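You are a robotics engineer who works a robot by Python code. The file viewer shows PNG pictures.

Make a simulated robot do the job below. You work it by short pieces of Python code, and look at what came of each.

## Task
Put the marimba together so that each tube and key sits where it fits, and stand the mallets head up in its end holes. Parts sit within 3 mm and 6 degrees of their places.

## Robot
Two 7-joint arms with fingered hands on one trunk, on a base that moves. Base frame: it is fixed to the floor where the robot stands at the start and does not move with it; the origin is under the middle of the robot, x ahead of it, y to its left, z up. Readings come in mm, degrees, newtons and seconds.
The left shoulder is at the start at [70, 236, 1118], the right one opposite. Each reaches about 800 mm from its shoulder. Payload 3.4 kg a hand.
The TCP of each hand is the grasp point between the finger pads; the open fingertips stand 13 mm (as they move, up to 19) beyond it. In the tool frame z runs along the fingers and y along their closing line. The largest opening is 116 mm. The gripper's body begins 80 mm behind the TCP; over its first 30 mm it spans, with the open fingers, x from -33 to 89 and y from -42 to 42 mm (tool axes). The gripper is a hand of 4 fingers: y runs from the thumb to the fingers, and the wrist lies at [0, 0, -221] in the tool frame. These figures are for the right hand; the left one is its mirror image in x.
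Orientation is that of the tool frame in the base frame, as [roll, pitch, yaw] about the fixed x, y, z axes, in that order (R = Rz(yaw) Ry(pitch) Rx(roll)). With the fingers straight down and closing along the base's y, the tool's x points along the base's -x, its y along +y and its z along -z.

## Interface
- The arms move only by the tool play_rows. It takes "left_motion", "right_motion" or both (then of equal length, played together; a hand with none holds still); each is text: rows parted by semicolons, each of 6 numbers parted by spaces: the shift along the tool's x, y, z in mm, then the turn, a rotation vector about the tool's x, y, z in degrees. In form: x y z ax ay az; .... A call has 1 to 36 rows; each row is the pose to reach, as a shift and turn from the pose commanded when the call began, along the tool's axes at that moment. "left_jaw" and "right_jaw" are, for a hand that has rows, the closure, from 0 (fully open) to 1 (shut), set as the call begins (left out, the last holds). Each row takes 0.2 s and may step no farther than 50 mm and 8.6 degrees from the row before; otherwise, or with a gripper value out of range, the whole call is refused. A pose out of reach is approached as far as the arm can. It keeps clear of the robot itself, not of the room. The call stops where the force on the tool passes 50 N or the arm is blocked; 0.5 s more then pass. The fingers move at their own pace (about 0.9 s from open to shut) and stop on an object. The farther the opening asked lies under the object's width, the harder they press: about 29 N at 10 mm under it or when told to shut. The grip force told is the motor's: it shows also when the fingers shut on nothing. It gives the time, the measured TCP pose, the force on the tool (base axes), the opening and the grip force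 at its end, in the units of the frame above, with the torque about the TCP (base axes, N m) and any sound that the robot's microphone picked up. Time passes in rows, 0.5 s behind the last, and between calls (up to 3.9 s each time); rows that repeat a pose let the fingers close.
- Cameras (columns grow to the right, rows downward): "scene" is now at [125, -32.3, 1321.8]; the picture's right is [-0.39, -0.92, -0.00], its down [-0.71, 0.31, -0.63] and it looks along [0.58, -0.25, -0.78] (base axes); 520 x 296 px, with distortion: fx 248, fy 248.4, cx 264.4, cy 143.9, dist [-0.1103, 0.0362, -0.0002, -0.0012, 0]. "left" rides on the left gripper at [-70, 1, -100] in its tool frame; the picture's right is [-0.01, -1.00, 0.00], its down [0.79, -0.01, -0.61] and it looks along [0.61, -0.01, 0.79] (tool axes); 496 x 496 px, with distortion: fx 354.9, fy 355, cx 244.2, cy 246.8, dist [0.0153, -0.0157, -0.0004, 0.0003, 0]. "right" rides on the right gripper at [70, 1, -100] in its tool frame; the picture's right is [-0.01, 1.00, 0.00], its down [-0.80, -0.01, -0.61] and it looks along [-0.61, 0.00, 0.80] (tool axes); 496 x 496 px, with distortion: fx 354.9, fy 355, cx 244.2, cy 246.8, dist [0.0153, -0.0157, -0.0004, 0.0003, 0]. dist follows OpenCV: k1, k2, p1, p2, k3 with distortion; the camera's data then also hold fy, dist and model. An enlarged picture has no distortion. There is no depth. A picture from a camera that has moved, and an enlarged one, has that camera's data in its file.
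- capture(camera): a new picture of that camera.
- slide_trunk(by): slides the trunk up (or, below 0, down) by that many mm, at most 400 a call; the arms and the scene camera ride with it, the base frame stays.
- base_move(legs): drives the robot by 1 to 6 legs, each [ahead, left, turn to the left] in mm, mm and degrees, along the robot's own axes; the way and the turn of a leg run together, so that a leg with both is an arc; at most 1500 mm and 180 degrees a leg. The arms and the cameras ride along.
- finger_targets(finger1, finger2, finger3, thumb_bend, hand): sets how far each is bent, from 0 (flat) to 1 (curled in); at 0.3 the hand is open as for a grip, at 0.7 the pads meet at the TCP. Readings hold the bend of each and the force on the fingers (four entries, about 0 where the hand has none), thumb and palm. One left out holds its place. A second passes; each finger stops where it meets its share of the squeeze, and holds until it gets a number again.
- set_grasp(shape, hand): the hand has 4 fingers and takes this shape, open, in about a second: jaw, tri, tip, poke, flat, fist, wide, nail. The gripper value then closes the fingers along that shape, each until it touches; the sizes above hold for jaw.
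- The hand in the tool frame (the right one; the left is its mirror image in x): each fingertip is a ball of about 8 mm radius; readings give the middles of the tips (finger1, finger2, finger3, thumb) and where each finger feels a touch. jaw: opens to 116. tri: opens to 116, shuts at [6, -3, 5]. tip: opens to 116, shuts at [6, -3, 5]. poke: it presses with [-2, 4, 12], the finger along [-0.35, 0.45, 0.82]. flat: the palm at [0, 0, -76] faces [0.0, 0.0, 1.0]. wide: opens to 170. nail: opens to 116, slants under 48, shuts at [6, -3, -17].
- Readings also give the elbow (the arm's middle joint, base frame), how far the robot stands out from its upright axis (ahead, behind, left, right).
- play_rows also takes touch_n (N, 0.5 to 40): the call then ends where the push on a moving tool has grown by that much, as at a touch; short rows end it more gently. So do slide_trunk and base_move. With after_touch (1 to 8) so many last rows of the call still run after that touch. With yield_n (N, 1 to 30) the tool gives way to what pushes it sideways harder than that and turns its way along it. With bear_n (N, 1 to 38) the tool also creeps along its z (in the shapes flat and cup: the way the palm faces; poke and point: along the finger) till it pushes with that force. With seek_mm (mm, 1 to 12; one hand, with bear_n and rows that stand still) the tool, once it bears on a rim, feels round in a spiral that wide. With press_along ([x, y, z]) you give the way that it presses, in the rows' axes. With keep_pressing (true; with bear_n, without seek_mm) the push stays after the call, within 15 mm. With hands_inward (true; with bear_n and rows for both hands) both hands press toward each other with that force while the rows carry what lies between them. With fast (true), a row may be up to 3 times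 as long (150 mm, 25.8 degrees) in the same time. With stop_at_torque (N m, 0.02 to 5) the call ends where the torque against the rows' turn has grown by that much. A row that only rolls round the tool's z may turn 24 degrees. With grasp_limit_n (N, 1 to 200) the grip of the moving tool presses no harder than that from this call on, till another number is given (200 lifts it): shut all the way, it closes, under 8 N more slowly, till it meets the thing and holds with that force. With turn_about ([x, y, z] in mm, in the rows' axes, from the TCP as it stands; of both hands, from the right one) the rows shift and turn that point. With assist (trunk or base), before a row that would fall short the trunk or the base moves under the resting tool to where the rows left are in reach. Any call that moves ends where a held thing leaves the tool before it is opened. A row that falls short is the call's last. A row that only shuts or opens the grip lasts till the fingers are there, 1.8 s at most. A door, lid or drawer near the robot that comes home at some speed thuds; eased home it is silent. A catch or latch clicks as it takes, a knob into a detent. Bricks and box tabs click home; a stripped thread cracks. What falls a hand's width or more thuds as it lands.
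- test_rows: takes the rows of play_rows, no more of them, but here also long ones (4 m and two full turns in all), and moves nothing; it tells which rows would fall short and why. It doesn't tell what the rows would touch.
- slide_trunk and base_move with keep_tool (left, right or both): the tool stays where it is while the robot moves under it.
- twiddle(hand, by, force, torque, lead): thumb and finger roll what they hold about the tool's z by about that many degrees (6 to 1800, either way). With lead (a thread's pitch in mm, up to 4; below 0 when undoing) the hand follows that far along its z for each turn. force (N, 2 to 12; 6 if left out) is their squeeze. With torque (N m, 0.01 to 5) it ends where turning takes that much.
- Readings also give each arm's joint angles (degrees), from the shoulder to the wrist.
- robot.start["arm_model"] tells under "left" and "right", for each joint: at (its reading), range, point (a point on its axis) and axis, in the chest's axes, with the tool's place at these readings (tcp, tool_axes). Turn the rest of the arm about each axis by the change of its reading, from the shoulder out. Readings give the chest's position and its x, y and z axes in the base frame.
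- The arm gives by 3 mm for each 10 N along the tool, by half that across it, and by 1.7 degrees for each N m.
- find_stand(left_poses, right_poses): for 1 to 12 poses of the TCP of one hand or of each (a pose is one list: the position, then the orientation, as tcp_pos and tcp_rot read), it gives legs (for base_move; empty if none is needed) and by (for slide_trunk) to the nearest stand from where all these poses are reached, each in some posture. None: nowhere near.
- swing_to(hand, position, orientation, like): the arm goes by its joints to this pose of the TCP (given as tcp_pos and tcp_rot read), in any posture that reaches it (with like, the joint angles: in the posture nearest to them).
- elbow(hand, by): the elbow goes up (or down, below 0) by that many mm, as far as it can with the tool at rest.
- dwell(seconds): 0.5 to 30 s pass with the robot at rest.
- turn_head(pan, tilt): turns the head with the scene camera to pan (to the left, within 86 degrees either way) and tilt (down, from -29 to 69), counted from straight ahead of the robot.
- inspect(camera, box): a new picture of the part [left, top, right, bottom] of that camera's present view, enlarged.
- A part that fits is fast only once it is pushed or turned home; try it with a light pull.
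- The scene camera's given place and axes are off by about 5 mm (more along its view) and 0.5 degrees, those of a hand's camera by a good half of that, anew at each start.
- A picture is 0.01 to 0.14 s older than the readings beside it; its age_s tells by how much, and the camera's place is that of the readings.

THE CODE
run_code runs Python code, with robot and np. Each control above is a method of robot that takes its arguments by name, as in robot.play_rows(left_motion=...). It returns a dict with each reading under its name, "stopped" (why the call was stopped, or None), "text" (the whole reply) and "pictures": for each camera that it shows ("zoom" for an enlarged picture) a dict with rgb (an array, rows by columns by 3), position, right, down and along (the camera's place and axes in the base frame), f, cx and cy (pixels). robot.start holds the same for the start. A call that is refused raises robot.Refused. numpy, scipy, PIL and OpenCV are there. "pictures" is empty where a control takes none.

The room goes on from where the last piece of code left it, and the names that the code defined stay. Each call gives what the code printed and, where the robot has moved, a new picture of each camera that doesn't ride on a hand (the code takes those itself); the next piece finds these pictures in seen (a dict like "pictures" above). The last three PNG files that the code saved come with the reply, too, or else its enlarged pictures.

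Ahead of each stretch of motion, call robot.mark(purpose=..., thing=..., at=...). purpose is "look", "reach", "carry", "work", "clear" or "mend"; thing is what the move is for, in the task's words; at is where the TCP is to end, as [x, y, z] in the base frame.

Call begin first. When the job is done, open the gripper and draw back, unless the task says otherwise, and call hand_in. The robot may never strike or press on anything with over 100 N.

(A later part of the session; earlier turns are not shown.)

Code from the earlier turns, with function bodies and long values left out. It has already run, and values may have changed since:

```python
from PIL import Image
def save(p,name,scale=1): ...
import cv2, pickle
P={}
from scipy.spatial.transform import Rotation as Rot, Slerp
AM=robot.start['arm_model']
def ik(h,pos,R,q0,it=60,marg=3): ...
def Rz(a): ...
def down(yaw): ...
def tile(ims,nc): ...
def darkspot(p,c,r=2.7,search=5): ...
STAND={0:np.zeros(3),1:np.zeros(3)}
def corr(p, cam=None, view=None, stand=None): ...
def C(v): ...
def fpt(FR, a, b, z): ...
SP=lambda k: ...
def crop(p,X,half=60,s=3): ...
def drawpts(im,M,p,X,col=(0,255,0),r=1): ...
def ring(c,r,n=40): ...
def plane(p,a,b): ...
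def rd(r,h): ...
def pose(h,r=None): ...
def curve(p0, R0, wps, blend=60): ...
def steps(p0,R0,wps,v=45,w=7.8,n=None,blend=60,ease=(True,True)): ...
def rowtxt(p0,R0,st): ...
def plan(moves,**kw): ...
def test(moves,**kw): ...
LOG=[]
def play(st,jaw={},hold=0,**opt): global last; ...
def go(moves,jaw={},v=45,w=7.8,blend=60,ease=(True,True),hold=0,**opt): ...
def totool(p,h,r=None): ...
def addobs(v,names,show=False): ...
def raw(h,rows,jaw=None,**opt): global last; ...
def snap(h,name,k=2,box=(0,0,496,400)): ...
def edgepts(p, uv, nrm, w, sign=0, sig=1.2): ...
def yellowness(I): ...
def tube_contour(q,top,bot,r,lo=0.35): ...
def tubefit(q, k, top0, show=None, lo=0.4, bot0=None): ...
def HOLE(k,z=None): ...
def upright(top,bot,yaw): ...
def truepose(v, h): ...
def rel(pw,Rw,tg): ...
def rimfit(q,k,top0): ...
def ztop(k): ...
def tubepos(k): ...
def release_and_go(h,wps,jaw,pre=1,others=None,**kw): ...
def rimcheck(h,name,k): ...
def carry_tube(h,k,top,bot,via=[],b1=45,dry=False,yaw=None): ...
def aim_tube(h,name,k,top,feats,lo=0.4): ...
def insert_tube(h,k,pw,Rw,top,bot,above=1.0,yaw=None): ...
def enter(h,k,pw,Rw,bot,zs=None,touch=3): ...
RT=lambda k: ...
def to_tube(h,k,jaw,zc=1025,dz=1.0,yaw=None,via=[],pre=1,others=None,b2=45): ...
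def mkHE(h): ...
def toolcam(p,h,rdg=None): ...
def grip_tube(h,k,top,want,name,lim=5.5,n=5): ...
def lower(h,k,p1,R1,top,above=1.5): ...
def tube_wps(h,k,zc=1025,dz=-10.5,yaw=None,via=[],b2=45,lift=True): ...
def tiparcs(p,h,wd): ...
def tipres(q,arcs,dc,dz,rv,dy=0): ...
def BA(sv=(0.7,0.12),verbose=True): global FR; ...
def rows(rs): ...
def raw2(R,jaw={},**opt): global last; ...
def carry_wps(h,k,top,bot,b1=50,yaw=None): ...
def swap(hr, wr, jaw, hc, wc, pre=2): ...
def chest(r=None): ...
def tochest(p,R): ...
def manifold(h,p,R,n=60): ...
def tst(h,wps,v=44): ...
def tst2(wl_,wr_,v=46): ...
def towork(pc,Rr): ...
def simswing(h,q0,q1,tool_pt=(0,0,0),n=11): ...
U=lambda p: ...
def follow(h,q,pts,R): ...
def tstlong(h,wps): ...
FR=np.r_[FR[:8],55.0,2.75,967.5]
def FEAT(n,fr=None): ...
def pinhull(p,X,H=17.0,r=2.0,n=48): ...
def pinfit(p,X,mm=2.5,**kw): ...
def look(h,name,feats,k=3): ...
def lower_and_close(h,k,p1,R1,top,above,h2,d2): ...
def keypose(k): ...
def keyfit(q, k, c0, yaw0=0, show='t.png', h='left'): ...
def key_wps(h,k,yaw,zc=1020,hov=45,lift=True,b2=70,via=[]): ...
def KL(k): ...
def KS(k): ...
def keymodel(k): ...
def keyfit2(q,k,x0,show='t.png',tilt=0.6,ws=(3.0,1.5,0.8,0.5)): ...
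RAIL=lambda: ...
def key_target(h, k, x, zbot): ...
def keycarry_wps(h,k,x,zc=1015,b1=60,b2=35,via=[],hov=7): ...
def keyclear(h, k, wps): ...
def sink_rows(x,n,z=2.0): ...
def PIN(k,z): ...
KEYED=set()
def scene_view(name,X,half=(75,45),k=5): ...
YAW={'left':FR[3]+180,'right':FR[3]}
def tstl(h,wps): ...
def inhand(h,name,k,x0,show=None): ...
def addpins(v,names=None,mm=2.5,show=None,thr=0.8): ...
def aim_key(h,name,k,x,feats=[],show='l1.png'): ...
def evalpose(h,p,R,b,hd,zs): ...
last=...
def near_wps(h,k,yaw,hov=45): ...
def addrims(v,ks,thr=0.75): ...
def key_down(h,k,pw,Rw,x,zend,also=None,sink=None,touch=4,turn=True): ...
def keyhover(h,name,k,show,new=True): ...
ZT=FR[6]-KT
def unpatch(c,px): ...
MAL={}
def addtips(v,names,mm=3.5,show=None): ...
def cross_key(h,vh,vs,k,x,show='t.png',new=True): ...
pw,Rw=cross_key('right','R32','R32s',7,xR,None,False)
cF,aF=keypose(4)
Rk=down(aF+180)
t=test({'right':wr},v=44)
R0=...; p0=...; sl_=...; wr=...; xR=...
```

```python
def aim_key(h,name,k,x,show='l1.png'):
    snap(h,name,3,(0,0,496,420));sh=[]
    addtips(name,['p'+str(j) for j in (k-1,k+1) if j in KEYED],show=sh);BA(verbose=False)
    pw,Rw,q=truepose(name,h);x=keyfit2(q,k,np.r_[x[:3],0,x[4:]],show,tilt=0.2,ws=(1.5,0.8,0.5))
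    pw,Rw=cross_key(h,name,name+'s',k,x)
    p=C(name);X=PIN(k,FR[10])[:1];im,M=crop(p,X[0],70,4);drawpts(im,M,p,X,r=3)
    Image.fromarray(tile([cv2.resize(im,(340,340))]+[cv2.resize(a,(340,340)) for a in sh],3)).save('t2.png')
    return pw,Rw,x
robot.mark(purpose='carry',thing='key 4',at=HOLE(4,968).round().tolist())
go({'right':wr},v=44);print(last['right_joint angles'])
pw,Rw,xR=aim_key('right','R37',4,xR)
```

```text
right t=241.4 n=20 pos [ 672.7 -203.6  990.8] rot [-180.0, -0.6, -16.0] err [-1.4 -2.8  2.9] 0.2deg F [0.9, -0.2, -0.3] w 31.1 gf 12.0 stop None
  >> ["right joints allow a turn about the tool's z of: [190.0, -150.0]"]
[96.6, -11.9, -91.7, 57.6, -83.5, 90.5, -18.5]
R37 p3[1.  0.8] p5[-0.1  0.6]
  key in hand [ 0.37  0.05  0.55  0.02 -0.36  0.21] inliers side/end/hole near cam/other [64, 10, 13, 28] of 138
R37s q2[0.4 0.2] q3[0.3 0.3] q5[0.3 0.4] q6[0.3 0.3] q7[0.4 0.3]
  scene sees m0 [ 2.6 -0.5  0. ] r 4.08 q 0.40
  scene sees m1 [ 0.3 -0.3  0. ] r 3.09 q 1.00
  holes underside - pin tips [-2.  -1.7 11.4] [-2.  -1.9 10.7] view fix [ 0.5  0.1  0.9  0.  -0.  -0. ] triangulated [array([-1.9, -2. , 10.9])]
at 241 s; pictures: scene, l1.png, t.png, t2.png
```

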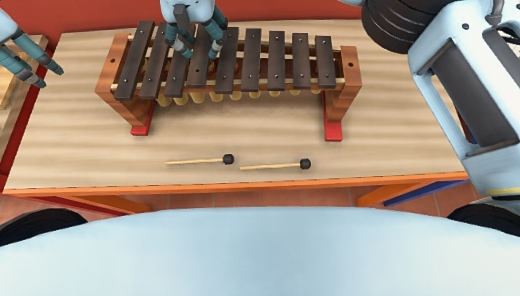

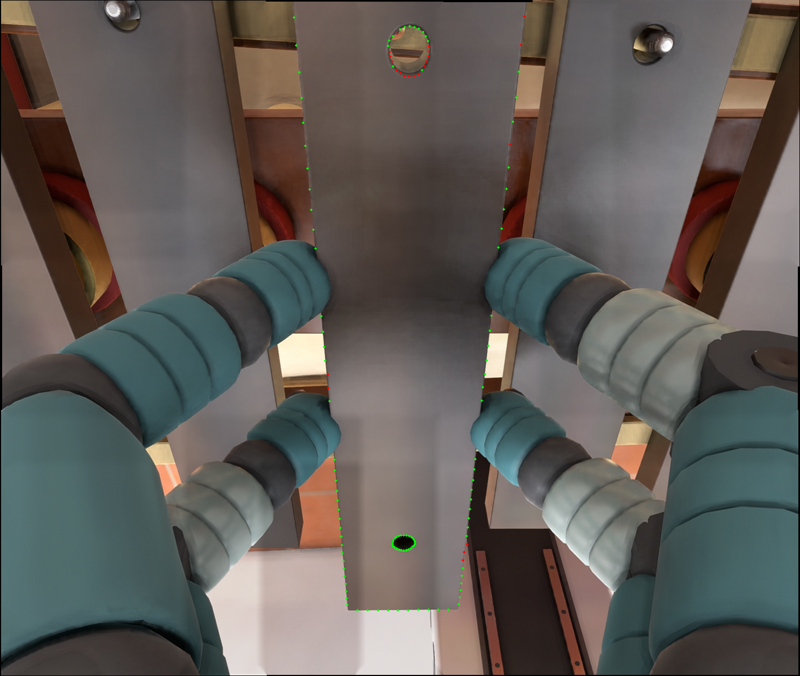

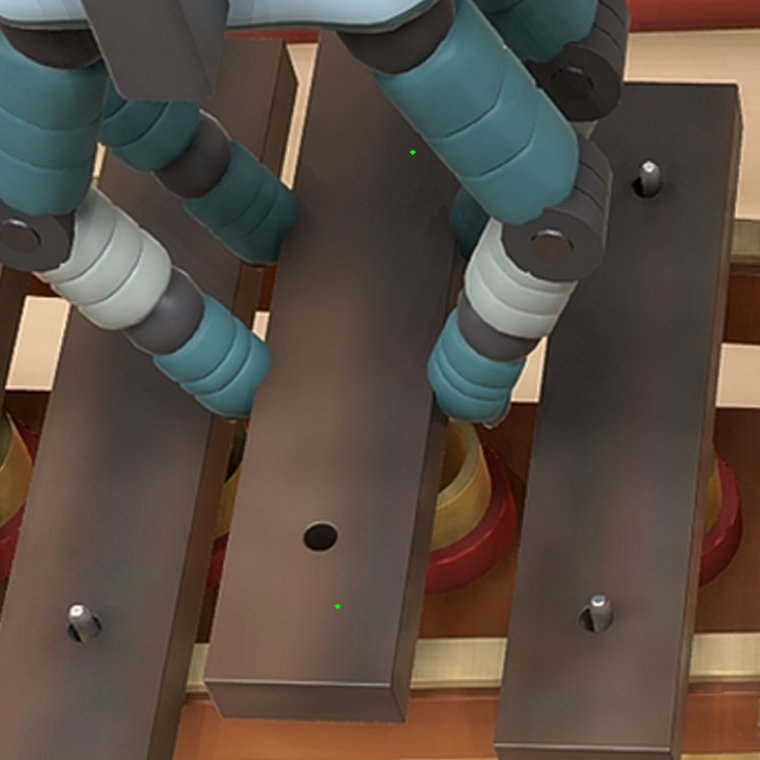

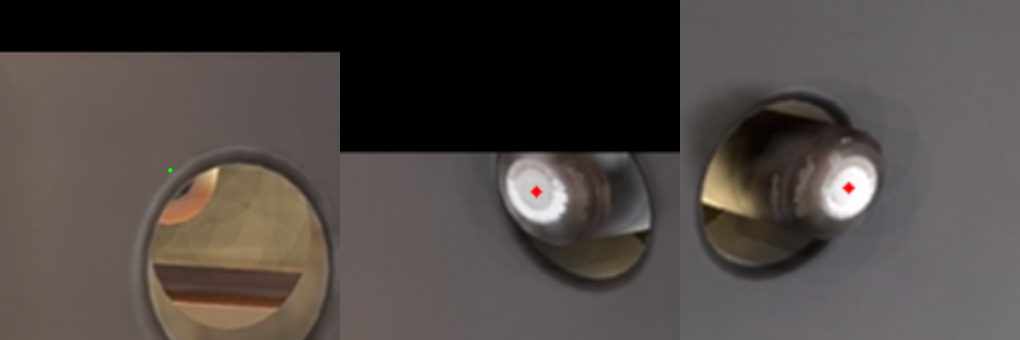

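```python
key_down('right',4,pw,Rw,xR,RAIL()+5.0)
x=inhand('right','R38',4,np.r_[xR[:3],0,0,xR[5]],'l1.png')
```

```text
dyaw -0.15 first row [ 1.3 -2.3  7.1 -0.   0.   0.2]
right t=243.2 pos [674.4, -200.5, 967.6] rot [-180.0, -0.6, -16.0] F [0.2, -0.7, -1.0] w 31.5 gf 11.4 ff [10.4, 11.1, 10.8, 0.0, 9.8, 0.0] stop None 
   tips [[19.2, 21.8, 3.9], [-18.9, 21.5, 3.8], [-18.5, -22.2, 4.3], [18.7, -22.0, 4.4]] [[18.9, 16.9, 4.8], [-18.2, 16.7, 4.1], [-19.2, -16.9, 3.7], [18.4, -17.2, 4.3]]
  key in hand [ 0.78 -0.06  0.37  0.03 -0.85  0.34] inliers side/end/hole near cam/other [65, 10, 20, 23] of 138
at 243 s; pictures: scene, l1.png
```

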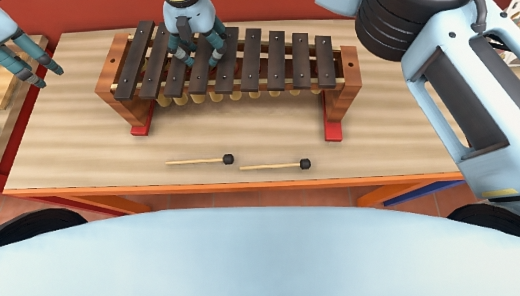

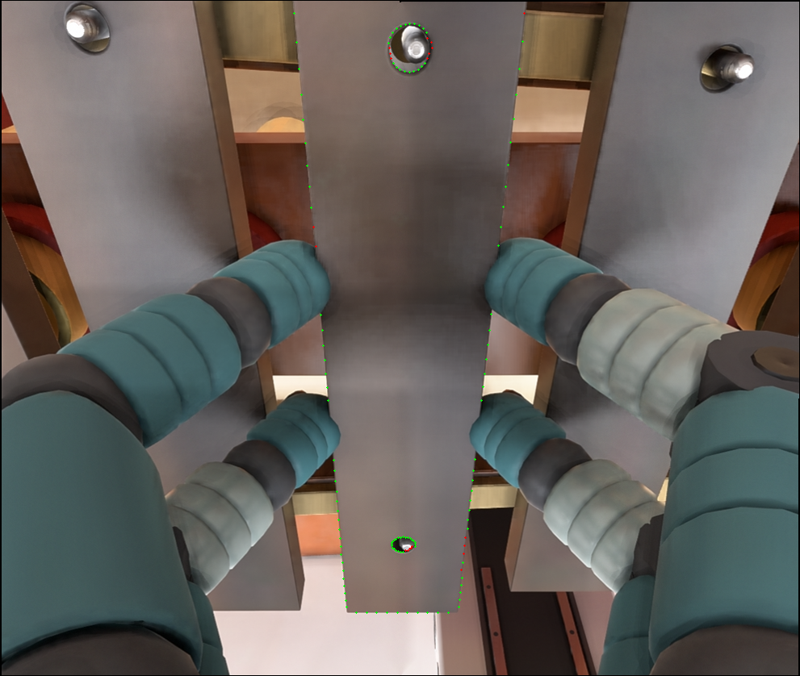

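```python
KEYED.add(4)
GS=112
def mal_axis(nm):
    T_,Hd=MAL[nm];T_=np.r_[T_[:2],ZT+5];Hd=np.r_[Hd[:2],ZT+13];d=(Hd-T_)/np.linalg.norm(Hd-T_);return T_,d
SGN={'left':-1,'right':1}
def mal_grasp(h,nm):
    T_,d=mal_axis(nm);dd=d*[1,1,0.7];dd/=np.linalg.norm(dd);x=SGN[h]*dd;z=np.array([0,0,-1.])-x*(-x[2]);z/=np.linalg.norm(z);R=np.stack([x,np.cross(z,x),z],1)
    return T_+GS*d-R@[0,0,4.6],R
def mal_stand(h,phi):
    x=np.array([0,0,SGN[h]*1.]);z=Rz(phi)@[1,0,0];return np.stack([x,np.cross(z,x),z],1)
EH={'left':'eL','right':'eR'}
def mal_carry(h,p0,R0,phi,mid,tip=None,hov=12,f=0.6,Rt=None):
    tip=np.array([-SGN[h]*GS,0,4.6]) if tip is None else tip
    Rt=mal_stand(h,phi) if Rt is None else Rt;tgt=FEAT(EH[h])+[0,0,hov]-Rt@tip;sl_=Slerp([0,1],Rot.from_matrix([R0,Rt]))
    return [((p0[0],p0[1],p0[2]+70),R0,35),(mid,sl_(f).as_matrix(),70),(tgt+[0,0,35],Rt,25),(tgt,Rt)]
def simpath(h,q,p0,R0,wps):
    s=steps(p0,R0,wps,v=44);Q=[];E=[];rg=np.array(AM[h]['range'])
    for p,R in s:
        q,e=ik(h,*tochest(p,R),q,marg=2);Q.append(q);E.append(e)
    return len(s),round(max(E),1),np.round(Q[-1])
def malclear(h,p0,R0,wps):
    # least distance of mallet and hand from the frame's box, and least height over the table
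    pp,RR=curve(p0,R0,wps);s=SGN[h]
    pts=np.array([(-s*GS,0,4.6),(-s*60,0,4.6),(s*64,0,4.6),(-s*33,45,-40),(-s*33,-45,-40),(-s*45,0,-150),(s*89,0,-100),(-s*55,0,-221),(0,55,-221),(0,-55,-221)])
    out=np.full(len(pts),1e9);zl=1e9;n=len(pp)
    for i in range(n//8,n*3//4,3):
        Wp=pp[i]+pts@RR[i].as_matrix().T;L=(Wp-np.r_[FR[:2],0])@Rz(FR[3])
        D=np.maximum(0,np.stack([abs(L[:,0])-(87+0.1*np.clip(L[:,1],-200,200)),abs(L[:,1])-277,L[:,2]-np.where(abs(L[:,1])>225,949,968)],1));out=np.minimum(out,np.linalg.norm(D,axis=1));zl=min(zl,Wp[:,2].min()-ZT)
    return out.round(),round(zl)
gL,RgL=mal_grasp('left','M1');gR,RgR=mal_grasp('right','M2');print(gL,Rot.from_matrix(RgL).as_euler('xyz',degrees=True),gR,Rot.from_matrix(RgR).as_euler('xyz',degrees=True))
qL,e=ik('left',*tochest(gL,RgL),[85,45,-105,125,-105,65,-110],marg=2);print(qL,e)
qR,e=ik('right',*tochest(gR,RgR),[85,45,-105,125,-105,65,90],marg=2);print(qR,e)
for phi in (-80,-60,-45,-30,-15):
    w=mal_carry('left',gL,RgL,phi,(560,-90,1050));print('left',phi,simpath('left',qL,gL,RgL,w+[(w[-1][0]-[0,0,60],None)]),malclear('left',gL,RgL,w))
for phi in (-30,-10,10,30,50,70):
    w=mal_carry('right',gR,RgR,phi,(480,-420,1050));print('right',phi,simpath('right',qR,gR,RgR,w+[(w[-1][0]-[0,0,60],None)]),malclear('right',gR,RgR,w))
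```

```text
[ 519.8 -143.5  776.7] [180.    2.   78.5] [ 459.5 -324.9  776.7] [-180.    -2.  -101.7]
[  77.6   49.3 -115.7  128.1 -119.5   66.9  -90.8] 0.004233684373775061
[  77.6   23.6 -114.3  118.7 -114.8   72.8   99.1] 0.005266206461160529
left -80 (18, np.float64(57.4), array([ 144.,  118., -145.,  105.,  -33.,   60., -170.])) (array([  0.,  37.,  53.,  17.,  92.,  70.,  69.,  94.,  66., 142.]), 42)
left -60 (19, np.float64(31.8), array([ 142.,  128., -145.,  113.,  -40.,   45., -170.])) (array([  0.,  39.,  48.,  23.,  91.,  70.,  69.,  94.,  66., 142.]), 42)
left -45 (19, np.float64(50.0), array([ 147.,  145., -145.,  122.,  -64.,   40., -156.])) (array([  0.,  40.,  45.,  23.,  90.,  70.,  69.,  94.,  66., 142.]), 42)
left -30 (20, np.float64(70.9), array([ 116.,  116., -145.,  131.,  -92.,  -17., -117.])) (array([  0.,  42.,  42.,  23.,  88.,  70.,  69.,  94.,  66., 142.]), 42)
left -15 (21, np.float64(94.3), array([ 132.,  145., -145.,  141., -139.,   16.,  -82.])) (array([  1.,  43.,  38.,  23.,  85.,  70.,  69.,  94.,  66., 142.]), 42)
right -30 (20, np.float64(22.2), array([ 117.,   16., -145.,  140., -159.,  113.,   60.])) (array([  7.,  50.,  64., 115.,  47.,  95.,  92., 114., 165.,  76.]), 42)
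right -10 (22, np.float64(78.9), array([ 138.,  -21., -145.,  142., -130.,   97.,   89.])) (array([  8.,  52.,  59., 110.,  47.,  95.,  92., 114., 165.,  76.]), 42)
right 10 (23, np.float64(128.8), array([ 138.,  -21., -145.,  142., -138.,   97.,   87.])) (array([  9.,  53.,  53., 104.,  47.,  95.,  92., 114., 165.,  76.]), 42)
right 30 (25, np.float64(180.7), array([ 139.,  -21., -145.,  142., -146.,   95.,   84.])) (array([ 15.,  55.,  47.,  97.,  47.,  95.,  92., 114., 165.,  76.]), 42)
right 50 (27, np.float64(126.7), array([ 130.,  103., -145.,  128.,  -29.,   29., -170.])) (array([ 26.,  56.,  40.,  89.,  47.,  95.,  92., 114., 165.,  76.]), 42)
right 70 (29, np.float64(110.4), array([ 133.,   94., -145.,  120.,  -22.,   45., -170.])) (array([ 32.,  59.,  34.,  80.,  47.,  95.,  92., 114., 165.,  76.]), 42)
at 243 s; pictures: none, as the robot has not moved
```

```python
for h,phis in (('left',(-80,-60,-40,-20,0)),('right',(-40,-15,10,35,60))):
    for phi in phis:
        Rt=mal_stand(h,phi);p=FEAT(EH[h])+[0,0,GS-15]
        m=manifold(h,p,Rt,50);print(h,phi,len(m))
        m=[a for a in m if a[2]>4]
        for e,q,mg in m[::max(1,len(m)//5)]: print('    ',e.round(),q.round(),round(mg))
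```

```text
left -80 35
     [444.  77. 943.] [  20.   18.   40.   89.  -81.  107. -154.] 8
     [426. 113. 948.] [  13.   26.   34.   89.  -72.   99. -156.] 16
     [408. 155. 964.] [   7.   35.   26.   89.  -61.   89. -160.] 12
     [ 413.  261. 1153.] [ 16.  87. -36.  89.   7.  67. 158.] 14
     [ 416.  260. 1162.] [ 72.  88. -95.  89.  10.  67. 156.] 16
     [ 470.  219. 1252.] [-38. 117.  -9.  89.  44.  78. 133.] 28
left -60 30
     [373.  73. 915.] [   4.   13.   42.  109.  -84.   85. -149.] 23
     [352. 116. 927.] [ -4.  22.  37. 109. 104. -75.  29.] 35
     [ 322.  235. 1025.] [-28.  52.  30. 109. 141. -47.   9.] 23
     [ 361.  276. 1177.] [  73.  101.  -99.  109. -156.  -43.  -39.] 8
     [ 376.  271. 1205.] [ 36. 102. -67. 109.  35.  46. 133.] 35
     [ 406.  253. 1251.] [  -2.  110.  -38.  109. -128.  -54.  -58.] 35
     [ 558.   37. 1302.] [ 124.   16.  140.  109.  -74. -111.  -68.] 4
left -40 42
     [319.  30. 901.] [  -5.    1.   41.  127. -100.   69. -143.] 17
     [376. -61. 915.] [ 12. -15.  53. 127.  68. -89.  30.] 8
     [271. 183. 971.] [-30.  33.  33. 127. 104. -33.  35.] 17
     [ 319.  279. 1164.] [  89.  109. -116.  127. -120.  -22.  -77.] 17
     [ 338.  277. 1199.] [ 61. 107. -93. 127.  72.  29.  95.] 17
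     [ 399.  244. 1281.] [ -1. 117. -44. 127.  90.  51.  89.] 17
left -20 31
     [272. -20. 905.] [-13. -10.  32. 139.  56. -50.  45.] 5
     [244. 119. 936.] [-28.  17.  25. 139.  47. -27.  74.] 5
     [ 258.  217. 1011.] [-41.  42.  25. 139.  -2. -16. 139.] 5
     [ 340.  278. 1177.] [  75.  105. -108.  139.  -55.  -40. -142.] 5
     [ 354.  276. 1198.] [  53.  104.  -88.  139.  -55.  -44. -137.] 5
     [ 376.  268. 1228.] [ 23. 106. -61. 139. 124.  50.  48.] 5
     [ 485.  147. 1339.] [-31. 141. -25. 139. 134.  82.  75.] 5
left 0 0
right -40 23
     [ 169. -460.  903.] [-11.   6. -38. 136. -76. -68. 143.] 8
     [ 165. -451.  903.] [-12.   5. -37. 136. -77. -66. 143.] 8
     [ 152. -416.  908.] [-17.  -2. -34. 136. 100.  58. -39.] 8
     [ 140. -377.  918.] [-22.  -9. -32. 136.  97.  50. -40.] 8
     [ 222. -552.  920.] [  6.  24. -49. 136. 114.  88. -29.] 8
     [ 270. -607.  959.] [  23.   34.  -63.  136.  -56. -103.  159.] 8
right -15 0
right 10 0
right 35 32
     [ 218. -430.  902.] [  -3.   -8.   28.  130. -102.   83. -146.] 14
     [ 256. -392.  914.] [   3.  -19.   34.  130. -108.   94. -149.] 4
     [ 106. -684. 1060.] [-29.  63.  11. 130. 149. -19.   1.] 14
     [ 137. -720. 1155.] [ 113.   95. -140.  130. -137.  -21.  -64.] 7
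     [ 146. -723. 1173.] [  44.   93.  -72.  130. -128.  -24.  -71.] 14
right 60 34
     [ 255. -523.  916.] [  10.    9.   23.  108.  -82.   95. -149.] 20
     [ 299. -473.  920.] [  17.   -4.   33.  108.   87. -109.   31.] 6
     [ 218. -574.  929.] [   5.   23.   16.  108.  -71.   83. -152.] 20
     [ 186. -725. 1134.] [ 39.  81. -59. 108.   1.  49. 159.] 13
     [ 193. -727. 1153.] [ 71.  82. -93. 108.   8.  50. 154.] 18
     [ 215. -727. 1200.] [-57. 105.  28. 108.  25.  53. 140.] 9
at 243 s; pictures: none, as the robot has not moved
```

```python
def turnR(h,R0,Rt,fa,fp):
    # part fa of the turn about the upright axis, part fp of the raising of the head
    s=SGN[h];d0=s*R0[:,0];az0=np.degrees(np.arctan2(d0[1],d0[0]));az1=np.degrees(np.arctan2(Rt[1,2],Rt[0,2]));da=(az1-az0+180)%360-180
    Rr=Rot.from_matrix(Rz(-da)@Rt@R0.T)
    return Rz(da*fa)@Rot.from_rotvec(Rr.as_rotvec()*fp).as_matrix()@R0
def mal_path(h,p0,R0,phi,mids,tip=None,hov=12,Rt=None):
    tip=np.array([-SGN[h]*GS,0,4.6]) if tip is None else tip
    Rt=mal_stand(h,phi) if Rt is None else Rt;tgt=FEAT(EH[h])+[0,0,hov]-Rt@tip
    return [((p0[0],p0[1],p0[2]+60),R0,30)]+[(p,turnR(h,R0,Rt,fa,fp),60) for p,fa,fp in mids]+[(tgt+[0,0,30],Rt,22),(tgt,Rt)]
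parkR=[((674,-200,1020),pose('right')[1]),((520,-600,1020),down(300))]
def oracle(h,pre,p0,R0,wps,other):
    s=pre+steps(p0,R0,wps,v=44,n=30-len(pre))+[(wps[-1][0]-[0,0,z],wps[-1][1]) for z in (30,60)]
    o=[(np.array(p,float),R) for p,R in other];o=o+[o[-1]]*(len(s)-len(o));oh='right' if h=='left' else 'left'
    return robot.test_rows(**{h+'_motion':rowtxt(*pose(h),s),oh+'_motion':rowtxt(*pose(oh),o)})['text'].split('\n')[0][:150]
preL=[pose('left'),(np.array([530,-120,1020.]),RgL),(gL,RgL)]
for phi in (-80,-60,-40):
    for nm,mids in (('together',[((540,-110,960),0.35,0.35),((620,-50,1090),0.7,0.7)]),('azimuth first',[((520,-110,960),0.8,0.15),((600,-50,1080),1,0.6)]),('raise first',[((520,-110,960),0.0,0.5),((600,-50,1090),0.3,1)]),('over',[((500,-110,960),1.6,0.15),((600,-50,1080),1.5,0.6)])):
        w=mal_path('left',gL,RgL,phi,mids);print(phi,nm,oracle('left',preL,gL,RgL,w,parkR))
```

```text
-80 together left hand would fall short: row 27, 28, 29, 30, 31, 32 (row 27: joint 3, 7 at its end (1 is at the shoulder); short by 19.0 mm and 4.0 degrees; anothe
-80 azimuth first left hand would fall short: row 10, 11, 12, 13, 14, 15, 16, 17 (row 10: joint 4 at its end (1 is at the shoulder); short by 24.0 mm and 4.0 degrees; a
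-80 raise first left hand would fall short: row 23, 24, 25, 26, 27, 28, 29, 30, 31, 32 (row 23: joint 3, 7 at its end (1 is at the shoulder); short by 5.0 mm and 2.0 
-80 over left hand would fall short: row 10, 11, 12, 13, 14, 15, 16, 17, 18, 19, 20, 21, 22, 23 (row 10: joint 4 at its end (1 is at the shoulder); short by 20
-60 together left hand would fall short: row 12, 13, 14 (row 12: joint 4 at its end (1 is at the shoulder); short by 20.0 mm and 5.0 degrees; another posture of th
-60 azimuth first left hand would fall short: row 10, 11, 12, 13, 14, 15, 16, 17, 18, 19, 20, 21, 22, 23, 24 (row 10: joint 4 at its end (1 is at the shoulder); short b
-60 raise first left hand would fall short: row 31, 32 (row 31: joint 3, 7 at its end (1 is at the shoulder); short by 21.0 mm and 0.0 degrees; another posture of the
-60 over left hand would fall short: row 10, 11, 12, 13, 14, 15, 16, 17, 18, 19, 20, 21, 22, 23, 24, 25, 26, 27, 28, 29, 30, 31, 32 (row 10: joint 4 at its end
-40 together left hand would fall short: row 10, 11, 12, 13, 14, 15, 16, 17, 18, 19, 20, 21, 22, 32 (row 10: joint 4 at its end (1 is at the shoulder); short by 4.
-40 azimuth first left hand would fall short: row 10, 11, 12, 13, 14, 15, 16, 17, 18, 19, 20, 21, 22, 23, 24, 25, 26, 27, 28, 29, 30, 31, 32 (row 10: joint 4 at its end
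-40 raise first left hand would fall short: row 32 (row 32: joint 3, 7 at its end (1 is at the shoulder); short by 21.0 mm and 0.0 degrees; another posture of the arm
-40 over left hand would fall short: row 10, 11, 12, 13, 14, 15, 16, 17, 18, 19, 20, 21, 22, 23, 24, 25, 26, 27, 28, 29, 30, 31, 32 (row 10: joint 4 at its end
at 243 s; pictures: scene
```

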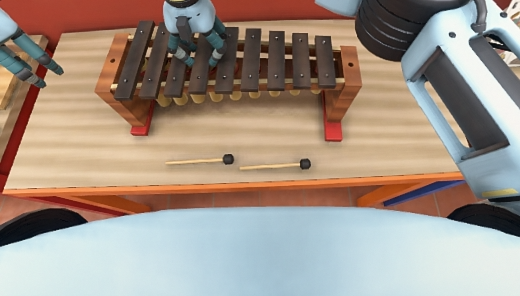

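```python
print(parkR,[ (np.round(p),np.round(Rot.from_matrix(R).as_euler('xyz',degrees=True))) for p,R in preL])
print(SGN,EH,GS,gL,gR)
pr,Rr=pose('right');pl,Rl=pose('left')
hd=Rz(-14.3)@[1,0,0]
def preR(off):
    g=gR+off
    return [(pr+[0,0,50],Rr),(np.array([540,-290,1020.])+off,down(-60)),(g+[0,0,120],RgR),(g,RgR)]
def orc(h,phi,mids,back=0,other=None,depth=(25,50)):
    off=hd*back
    g,Rg=(gR,RgR) if h=='right' else (gL,RgL)
    wps=mal_path(h,g,Rg,phi,mids)
    cl=malclear(h,g,Rg,wps)
    wps=[(np.array(w[0],float)+off,)+tuple(w[1:]) for w in wps]
    pre=preR(off) if h=='right' else [(p+off,R) for p,R in preL]
    s=pre+steps(g+off,Rg,wps,v=44,n=30-len(pre))+[(wps[-1][0]-[0,0,z],wps[-1][1]) for z in depth]
    oh='right' if h=='left' else 'left'
    if other is None: other=[pose('left')] if h=='right' else parkR
    o=[(np.array(p,float),R) for p,R in other];o=o+[o[-1]]*(len(s)-len(o))
    t=robot.test_rows(**{h+'_motion':rowtxt(*pose(h),s),oh+'_motion':rowtxt(*pose(oh),o)})['text'].split('\n')[0][:220]
    return t,cl,len(steps(g+off,Rg,wps,v=44))
for back in (0,130):
  for phi in (-10,15,35,50):
    for nm,mids in dict(az=[((450,-420,960),0.5,0.1),((500,-500,1080),0.95,0.6)],tog=[((450,-420,960),0.35,0.35),((500,-500,1090),0.8,0.8)]).items():
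        print(back,phi,nm,*orc('right',phi,mids,back))
```

```text
[((674, -200, 1020), array([[ 1. , -0.3,  0. ],
       [-0.3, -1. , -0. ],
       [ 0. , -0. , -1. ]])), ((520, -600, 1020), array([[ 0.5, -0.9, -0. ],
       [-0.9, -0.5, -0. ],
       [ 0. ,  0. , -1. ]]))] [(array([ 679.,   94., 1022.]), array([-180.,    0.,  125.])), (array([ 530., -120., 1020.]), array([180.,   2.,  79.])), (array([ 520., -144.,  777.]), array([180.,   2.,  79.]))]
{'left': -1, 'right': 1} {'left': 'eL', 'right': 'eR'} 112 [ 519.8 -143.5  776.7] [ 459.5 -324.9  776.7]
0 -10 az right hand would fall short: row 15, 16, 17, 18, 19, 20, 21, 22, 23, 24, 25, 26, 27, 28, 29, 30, 31, 32 (row 15: joint 4 at its end (1 is at the shoulder); short by 8.0 mm and 3.0 degrees; the last pose is in reach with  (array([ 34.,  80.,  36., 127.,  50.,  95.,  80., 117., 167.,  81.]), 47) 23
0 -10 tog right hand would fall short: row 17, 18, 19, 20, 21, 22, 23, 24, 25, 26, 27, 28, 29, 30, 31, 32 (row 17: joint 4 at its end (1 is at the shoulder); short by 7.0 mm and 3.0 degrees; the last pose is in reach with the trun (array([ 34.,  75.,  58., 125.,  50.,  95.,  87., 117., 167.,  81.]), 47) 21
0 15 az right hand would fall short: row 15, 16, 17, 18, 19, 20, 21, 22, 23, 24, 25, 26, 27, 28, 29, 30, 31, 32 (row 15: joint 4 at its end (1 is at the shoulder); short by 11.0 mm and 5.0 degrees; another posture of the arm rea (array([ 35.,  80.,  29., 131.,  50.,  95.,  75., 117., 167.,  81.]), 47) 25
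0 15 tog right hand would fall short: row 16, 17, 18, 19, 20, 21, 22, 23, 24, 25, 26, 27, 28, 29, 30, 31, 32 (row 16: joint 4 at its end (1 is at the shoulder); short by 18.0 mm and 7.0 degrees; another posture of the arm reaches (array([ 34.,  75.,  53., 130.,  50.,  95.,  85., 117., 167.,  81.]), 47) 23
0 35 az right hand would fall short: row 15, 16, 17, 18, 19, 20, 21, 22, 23, 24, 25, 26, 27, 28, 29, 30, 31, 32 (row 15: joint 4 at its end (1 is at the shoulder); short by 14.0 mm and 6.0 degrees; another posture of the arm rea (array([ 36.,  80.,  25., 124.,  50.,  95.,  71., 117., 167.,  81.]), 47) 28
0 35 tog right hand would fall short: row 15, 16, 17, 18, 19, 20, 21, 22, 23, 24, 25, 26, 27, 28, 29, 30, 31, 32 (row 15: joint 4 at its end (1 is at the shoulder); short by 17.0 mm and 7.0 degrees; another posture of the arm rea (array([ 35.,  75.,  49., 126.,  50.,  95.,  83., 117., 167.,  81.]), 47) 25
0 50 az right hand would fall short: row 15, 16, 17, 18, 19, 20, 21, 22, 23, 24, 25, 26, 27, 28, 29, 30, 31, 32 (row 15: joint 4 at its end (1 is at the shoulder); short by 17.0 mm and 8.0 degrees; another posture of the arm rea (array([ 37.,  79.,  23., 118.,  50.,  95.,  69., 117., 167.,  81.]), 47) 29
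0 50 tog right hand would fall short: row 14, 15, 16, 17, 18, 19, 20, 21, 22, 23, 24, 25, 26, 27, 28, 29, 30, 31, 32 (row 14: joint 4 at its end (1 is at the shoulder); short by 17.0 mm and 6.0 degrees; another posture of the arm (array([ 36.,  75.,  46., 122.,  50.,  95.,  82., 117., 167.,  81.]), 47) 27
130 -10 az right hand would fall short: row 26, 27, 28, 29, 30, 31, 32 (row 26: joint 5 at its end (1 is at the shoulder); short by 8.0 mm and 3.0 degrees; another posture of the arm reaches the last pose; with assist the robot loo (array([ 34.,  80.,  36., 127.,  50.,  95.,  80., 117., 167.,  81.]), 47) 23
130 -10 tog right hand would fall short: row 26, 27, 28, 29, 30, 31, 32 (row 26: joint 3, 5 at its end (1 is at the shoulder); short by 10.0 mm and 3.0 degrees; another posture of the arm reaches the last pose; with assist the robot (array([ 34.,  75.,  58., 125.,  50.,  95.,  87., 117., 167.,  81.]), 47) 21
130 15 az every row is in reach (array([ 35.,  80.,  29., 131.,  50.,  95.,  75., 117., 167.,  81.]), 47) 25
130 15 tog right hand would fall short: row 22, 23, 24, 25, 26, 27, 28, 29, 30, 31, 32 (row 22: joint 4 at its end (1 is at the shoulder); short by 12.0 mm and 7.0 degrees; another posture of the arm reaches the last pose; with ass (array([ 34.,  75.,  53., 130.,  50.,  95.,  85., 117., 167.,  81.]), 47) 23
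130 35 az every row is in reach (array([ 36.,  80.,  25., 124.,  50.,  95.,  71., 117., 167.,  81.]), 47) 28
130 35 tog right hand would fall short: row 20, 21, 22, 23, 24, 25 (row 20: joint 4 at its end (1 is at the shoulder); short by 14.0 mm and 7.0 degrees; another posture of the arm reaches the last pose; with assist the robot looks  (array([ 35.,  75.,  49., 126.,  50.,  95.,  83., 117., 167.,  81.]), 47) 25
130 50 az every row is in reach (array([ 37.,  79.,  23., 118.,  50.,  95.,  69., 117., 167.,  81.]), 47) 29
130 50 tog right hand would fall short: row 19, 20, 21, 22, 23, 24, 25 (row 19: joint 4 at its end (1 is at the shoulder); short by 10.0 mm and 5.0 degrees; another posture of the arm reaches the last pose; with assist the robot lo (array([ 36.,  75.,  46., 122.,  50.,  95.,  82., 117., 167.,  81.]), 47) 27
at 243 s; pictures: scene
```

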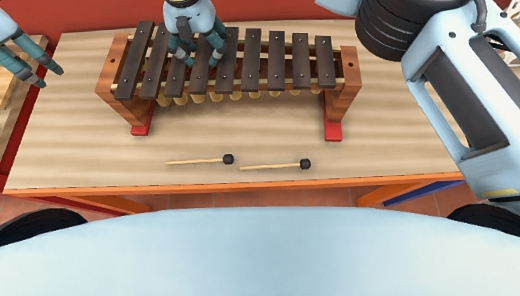

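```python
for back in (130,160):
  for phi in (-25,-40,-55,-70):
    for nm,mids in dict(rf=[((520,-110,960),0,0.5),((600,-50,1090),0.3,1)],tog=[((510,-100,960),0.35,0.35),((600,-30,1095),0.8,0.85)],az=[((480,-90,960),0.6,0.2),((600,-20,1095),1,0.8)]).items():
        t,cl,n=orc('left',phi,mids,back);print(back,phi,nm,t[:130],cl,n)
for back in (110,160):
  for phi in (5,15,25):
    for nm,mids in dict(az=[((450,-420,960),0.5,0.1),((500,-500,1080),0.95,0.6)]).items():
        t,cl,n=orc('right',phi,mids,back);print(back,phi,nm,t[:130],cl,n)
```

```text
130 -25 rf every row is in reach (array([  0.,  38.,  72.,  23.,  96.,  70.,  72.,  98.,  72., 144.]), 47) 23
130 -25 tog left hand would fall short: row 27, 28, 29, 30, 31, 32 (row 27: joint 3, 5 at its end (1 is at the shoulder); short by 31.0 mm and (array([ 14.,  56.,  59.,  26., 102.,  71.,  71.,  98.,  72., 144.]), 47) 20
130 -25 az left hand would fall short: row 18, 19, 20, 21, 22, 23, 24, 27, 28, 29, 30, 31, 32 (row 18: joint 4 at its end (1 is at the should (array([ 17.,  62.,  63.,  26., 103.,  71.,  71.,  98.,  72., 145.]), 47) 22
130 -40 rf every row is in reach (array([  1.,  38.,  72.,  23.,  96.,  70.,  72.,  98.,  72., 144.]), 47) 22
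130 -40 tog left hand would fall short: row 27, 28, 29, 30, 31, 32 (row 27: joint 3, 7 at its end (1 is at the shoulder); short by 20.0 mm and (array([ 14.,  55.,  64.,  26., 102.,  71.,  72.,  98.,  72., 144.]), 47) 19
130 -40 az every row is in reach (array([ 17.,  62.,  70.,  26., 103.,  71.,  72.,  98.,  72., 145.]), 47) 20
130 -55 rf every row is in reach (array([  1.,  38.,  72.,  22.,  96.,  70.,  72.,  98.,  72., 144.]), 47) 20
130 -55 tog left hand would fall short: row 26, 27, 28, 29, 30, 31, 32 (row 26: joint 3, 7 at its end (1 is at the shoulder); short by 27.0 mm (array([ 13.,  54.,  68.,  26., 104.,  71.,  72.,  98.,  72., 144.]), 47) 18
130 -55 az left hand would fall short: row 27, 28, 29, 30, 31, 32 (row 27: joint 3, 7 at its end (1 is at the shoulder); short by 30.0 mm and (array([ 20.,  61.,  72.,  26., 106.,  71.,  72.,  98.,  72., 145.]), 47) 19
130 -70 rf every row is in reach (array([  1.,  38.,  72.,  22.,  95.,  70.,  72.,  98.,  72., 144.]), 47) 19
130 -70 tog left hand would fall short: row 23, 24, 25, 26, 27, 28, 29, 30, 31, 32 (row 23: joint 7 at its end (1 is at the shoulder); short b (array([ 12.,  52.,  72.,  26., 110.,  71.,  72.,  98.,  72., 144.]), 47) 18
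130 -70 az left hand would fall short: row 25, 26, 27, 28, 29, 30, 31, 32 (row 25: joint 7 at its end (1 is at the shoulder); short by 24.0 m (array([ 24.,  60.,  72.,  26., 116.,  71.,  72.,  98.,  72., 145.]), 47) 18
160 -25 rf every row is in reach (array([  0.,  38.,  72.,  23.,  96.,  70.,  72.,  98.,  72., 144.]), 47) 23
160 -25 tog left hand would fall short: row 26, 27, 28, 29, 30, 31, 32 (row 26: joint 3, 5 at its end (1 is at the shoulder); short by 21.0 mm (array([ 14.,  56.,  59.,  26., 102.,  71.,  71.,  98.,  72., 144.]), 47) 20
160 -25 az left hand would fall short: row 26, 27, 28, 29, 30, 31, 32 (row 26: joint 5 at its end (1 is at the shoulder); short by 30.0 mm an (array([ 17.,  62.,  63.,  26., 103.,  71.,  71.,  98.,  72., 145.]), 47) 22
160 -40 rf every row is in reach (array([  1.,  38.,  72.,  23.,  96.,  70.,  72.,  98.,  72., 144.]), 47) 22
160 -40 tog left hand would fall short: row 26, 27, 28, 29, 30, 31, 32 (row 26: joint 7 at its end (1 is at the shoulder); short by 25.0 mm an (array([ 14.,  55.,  64.,  26., 102.,  71.,  72.,  98.,  72., 144.]), 47) 19
160 -40 az every row is in reach (array([ 17.,  62.,  70.,  26., 103.,  71.,  72.,  98.,  72., 145.]), 47) 20
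160 -55 rf every row is in reach (array([  1.,  38.,  72.,  22.,  96.,  70.,  72.,  98.,  72., 144.]), 47) 20
160 -55 tog left hand would fall short: row 25, 26, 27, 28, 29, 30, 31, 32 (row 25: joint 3, 7 at its end (1 is at the shoulder); short by 29. (array([ 13.,  54.,  68.,  26., 104.,  71.,  72.,  98.,  72., 144.]), 47) 18
160 -55 az every row is in reach (array([ 20.,  61.,  72.,  26., 106.,  71.,  72.,  98.,  72., 145.]), 47) 19
160 -70 rf every row is in reach (array([  1.,  38.,  72.,  22.,  95.,  70.,  72.,  98.,  72., 144.]), 47) 19
160 -70 tog every row is in reach (array([ 12.,  52.,  72.,  26., 110.,  71.,  72.,  98.,  72., 144.]), 47) 18
160 -70 az every row is in reach (array([ 24.,  60.,  72.,  26., 116.,  71.,  72.,  98.,  72., 145.]), 47) 18
110 5 az every row is in reach (array([ 35.,  80.,  31., 130.,  50.,  95.,  77., 117., 167.,  81.]), 47) 24
110 15 az right hand would fall short: row 27 (row 27: joint 5 at its end (1 is at the shoulder); short by 7.0 mm and 3.0 degrees; another p (array([ 35.,  80.,  29., 131.,  50.,  95.,  75., 117., 167.,  81.]), 47) 25
110 25 az every row is in reach (array([ 36.,  80.,  27., 128.,  50.,  95.,  73., 117., 167.,  81.]), 47) 26
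160 5 az every row is in reach (array([ 35.,  80.,  31., 130.,  50.,  95.,  77., 117., 167.,  81.]), 47) 24
160 15 az every row is in reach (array([ 35.,  80.,  29., 131.,  50.,  95.,  75., 117., 167.,  81.]), 47) 25
160 25 az every row is in reach (array([ 36.,  80.,  27., 128.,  50.,  95.,  73., 117., 167.,  81.]), 47) 26
at 243 s; pictures: scene
```

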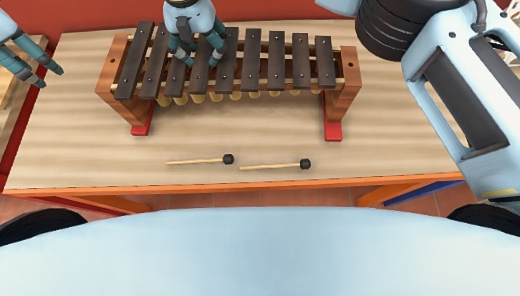

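```python
pr,Rr=pose('right')
robot.mark(purpose='clear',thing='key',at=[float(pr[0]),float(pr[1]),1020.])
r=release_and_go('right',[(np.array([pr[0],pr[1],1020.]),Rr)],0.68,pre=2,v=30)
print(list(r['pictures']))
import inspect as _i
```

```text
right t=245.5 n=6 pos [ 675.  -200.9 1019.4] rot [-180.0, -0.6, -16.0] err [ 0.6 -0.4 -0.6] 0.0deg F [-0.4, 0.9, 1.1] w 37.1 gf 0.1 stop None
  >> ["right joints allow a turn about the tool's z of: [190.0, -150.0]"]
[]
at 245 s; pictures: scene
```

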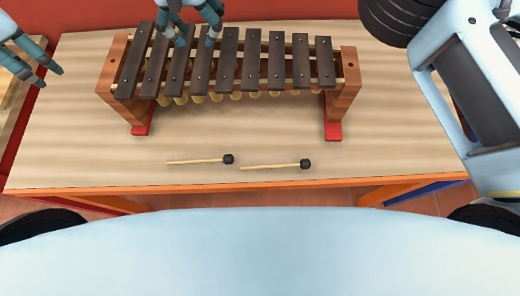

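```python
snap('right','k4done')
scene_view('k4dones',np.array([665,-230,960.]),half=(130,60),k=4)
```

```text
at 245 s; pictures: 1272_zoom.png, 1273_zoom.png, 1274_zoom.png
```

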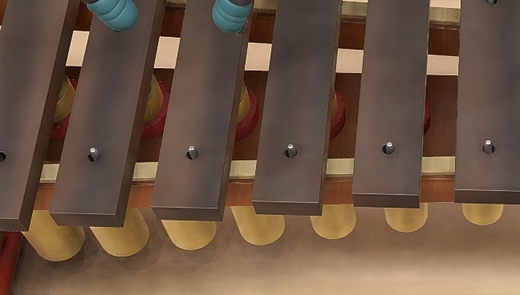

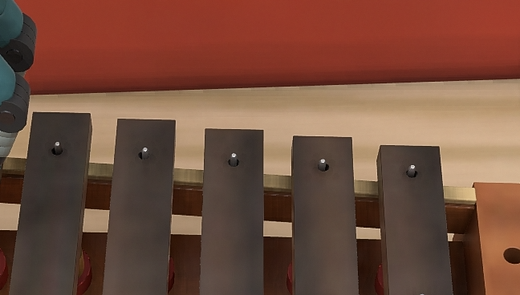

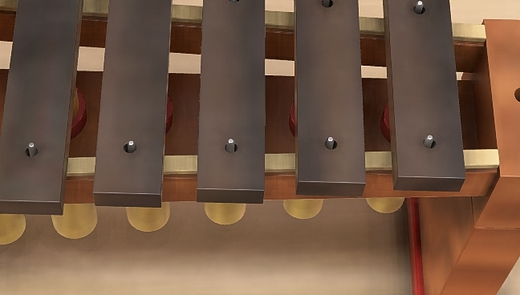

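```python
save(P['k4done'],'a.png');save(P['k4dones'],'b.png')
print(last['robot x, y, heading'],last['stands out'])
```

```text
[186.8, -212.1, -14.3] [565.0, 263.0, 570.0, 297.0]
at 245 s; pictures: a.png, b.png
```

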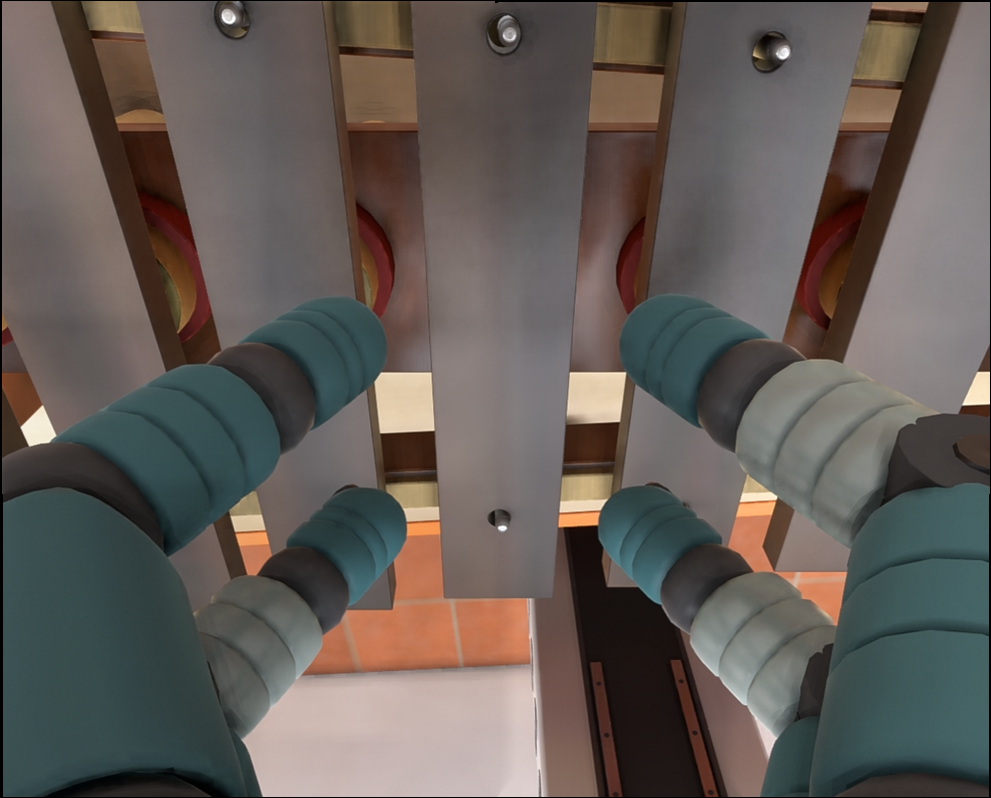

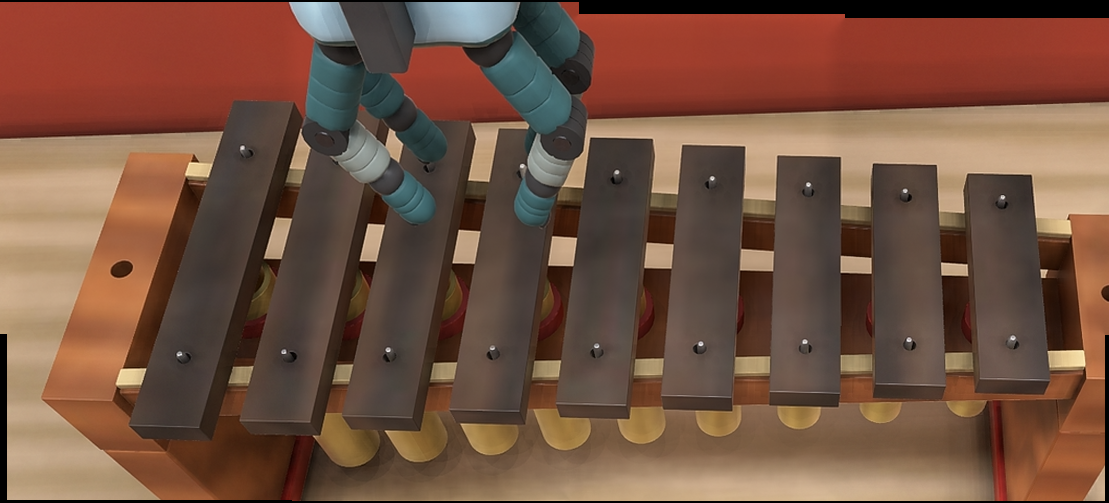

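```python
prev=None
for l in LOG:
    b=l.get('robot x, y, heading')
    if b!=prev: print(l['t'],b,l.get('stands out'),l.get('left_elbow'),l.get('right_elbow'));prev=b
print({k:v for k,v in robot.start.items() if k in('stands out','left_elbow','right_elbow','left_tcp_pos','right_tcp_pos','head pan, tilt')})
ims=[p['rgb'] for p in robot.start['pictures'].values()]+[robot.capture(camera=c)['pictures'][c]['rgb'] for c in('left','right')]
Image.fromarray(tile(ims,3)).save('a.png')
```

```text
10.4 [308.5, -255.9, -13.9] [468.0, 263.0, 571.0, 481.0] [495.3, 222.6, 1168.5] [294.6, -671.0, 1390.4]
190.8 [186.8, -212.1, -14.3] [538.0, 263.0, 565.0, 557.0] [413.8, 258.9, 1163.5] [225.3, -732.1, 1159.2]
{'left_tcp_pos': [411.6, -15.7, 1172.9], 'left_elbow': [306.7, 240.1, 1254.5], 'right_tcp_pos': [365.3, -304.8, 1190.4], 'right_elbow': [87.0, -409.6, 1331.7], 'stands out': [507.0, 263.0, 306.0, 485.0], 'head pan, tilt': [-23.1, 50.9]}
at 245 s; pictures: a.png
```

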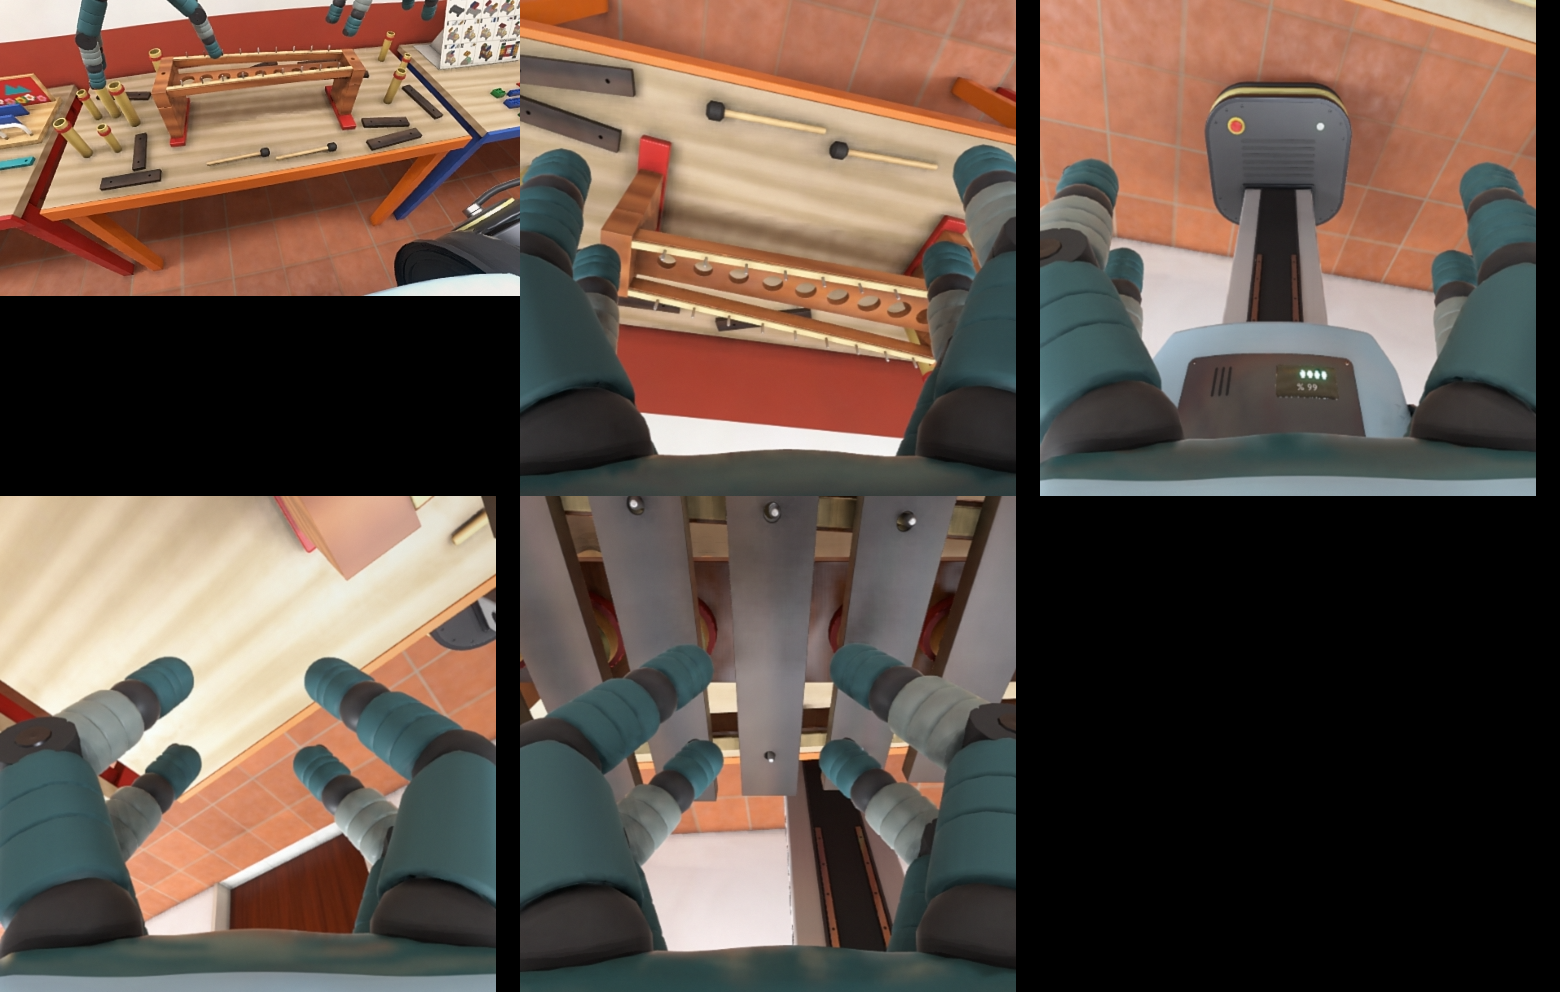

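```python
robot.mark(purpose='reach',thing='mallet',at=[float(x) for x in gR])
r=robot.base_move(legs=[[-150,0,0]]);last=r;LOG.append({k:v for k,v in r.items() if k!='pictures'})
print(r['robot x, y, heading'],r['stopped'],r['left_tcp_pos'],r['right_tcp_pos'],r['chest position'])
CUR=3;STAND[3]=np.zeros(3);Rc=Rz(r['robot x, y, heading'][2])
s=scene_view('st3',np.array([600,-250,880.]),half=(150,80),k=4)
p=C('st3');im=p['rgb'].copy();M=np.eye(2,3)
for n in('eL','eR'): drawpts(im,M,p,ring(FEAT(n),5.75,12))
for k in range(1,10):
    for a in 'pq':
        try: X=FEAT(f'{a}{k}');drawpts(im,M,p,X,(255,0,0))
        except Exception as e: print(e)
for nm in MAL:
    drawpts(im,M,p,np.array(MAL[nm]),(0,0,255),2)
Image.fromarray(im).save('a.png')
```

```text
[44.2, -173.9, -14.3] None [532.9, 130.8, 1023.7] [530.5, -162.7, 1021.0] [44.7, -172.8, 1176.5]
at 247 s; pictures: scene, a.png
```

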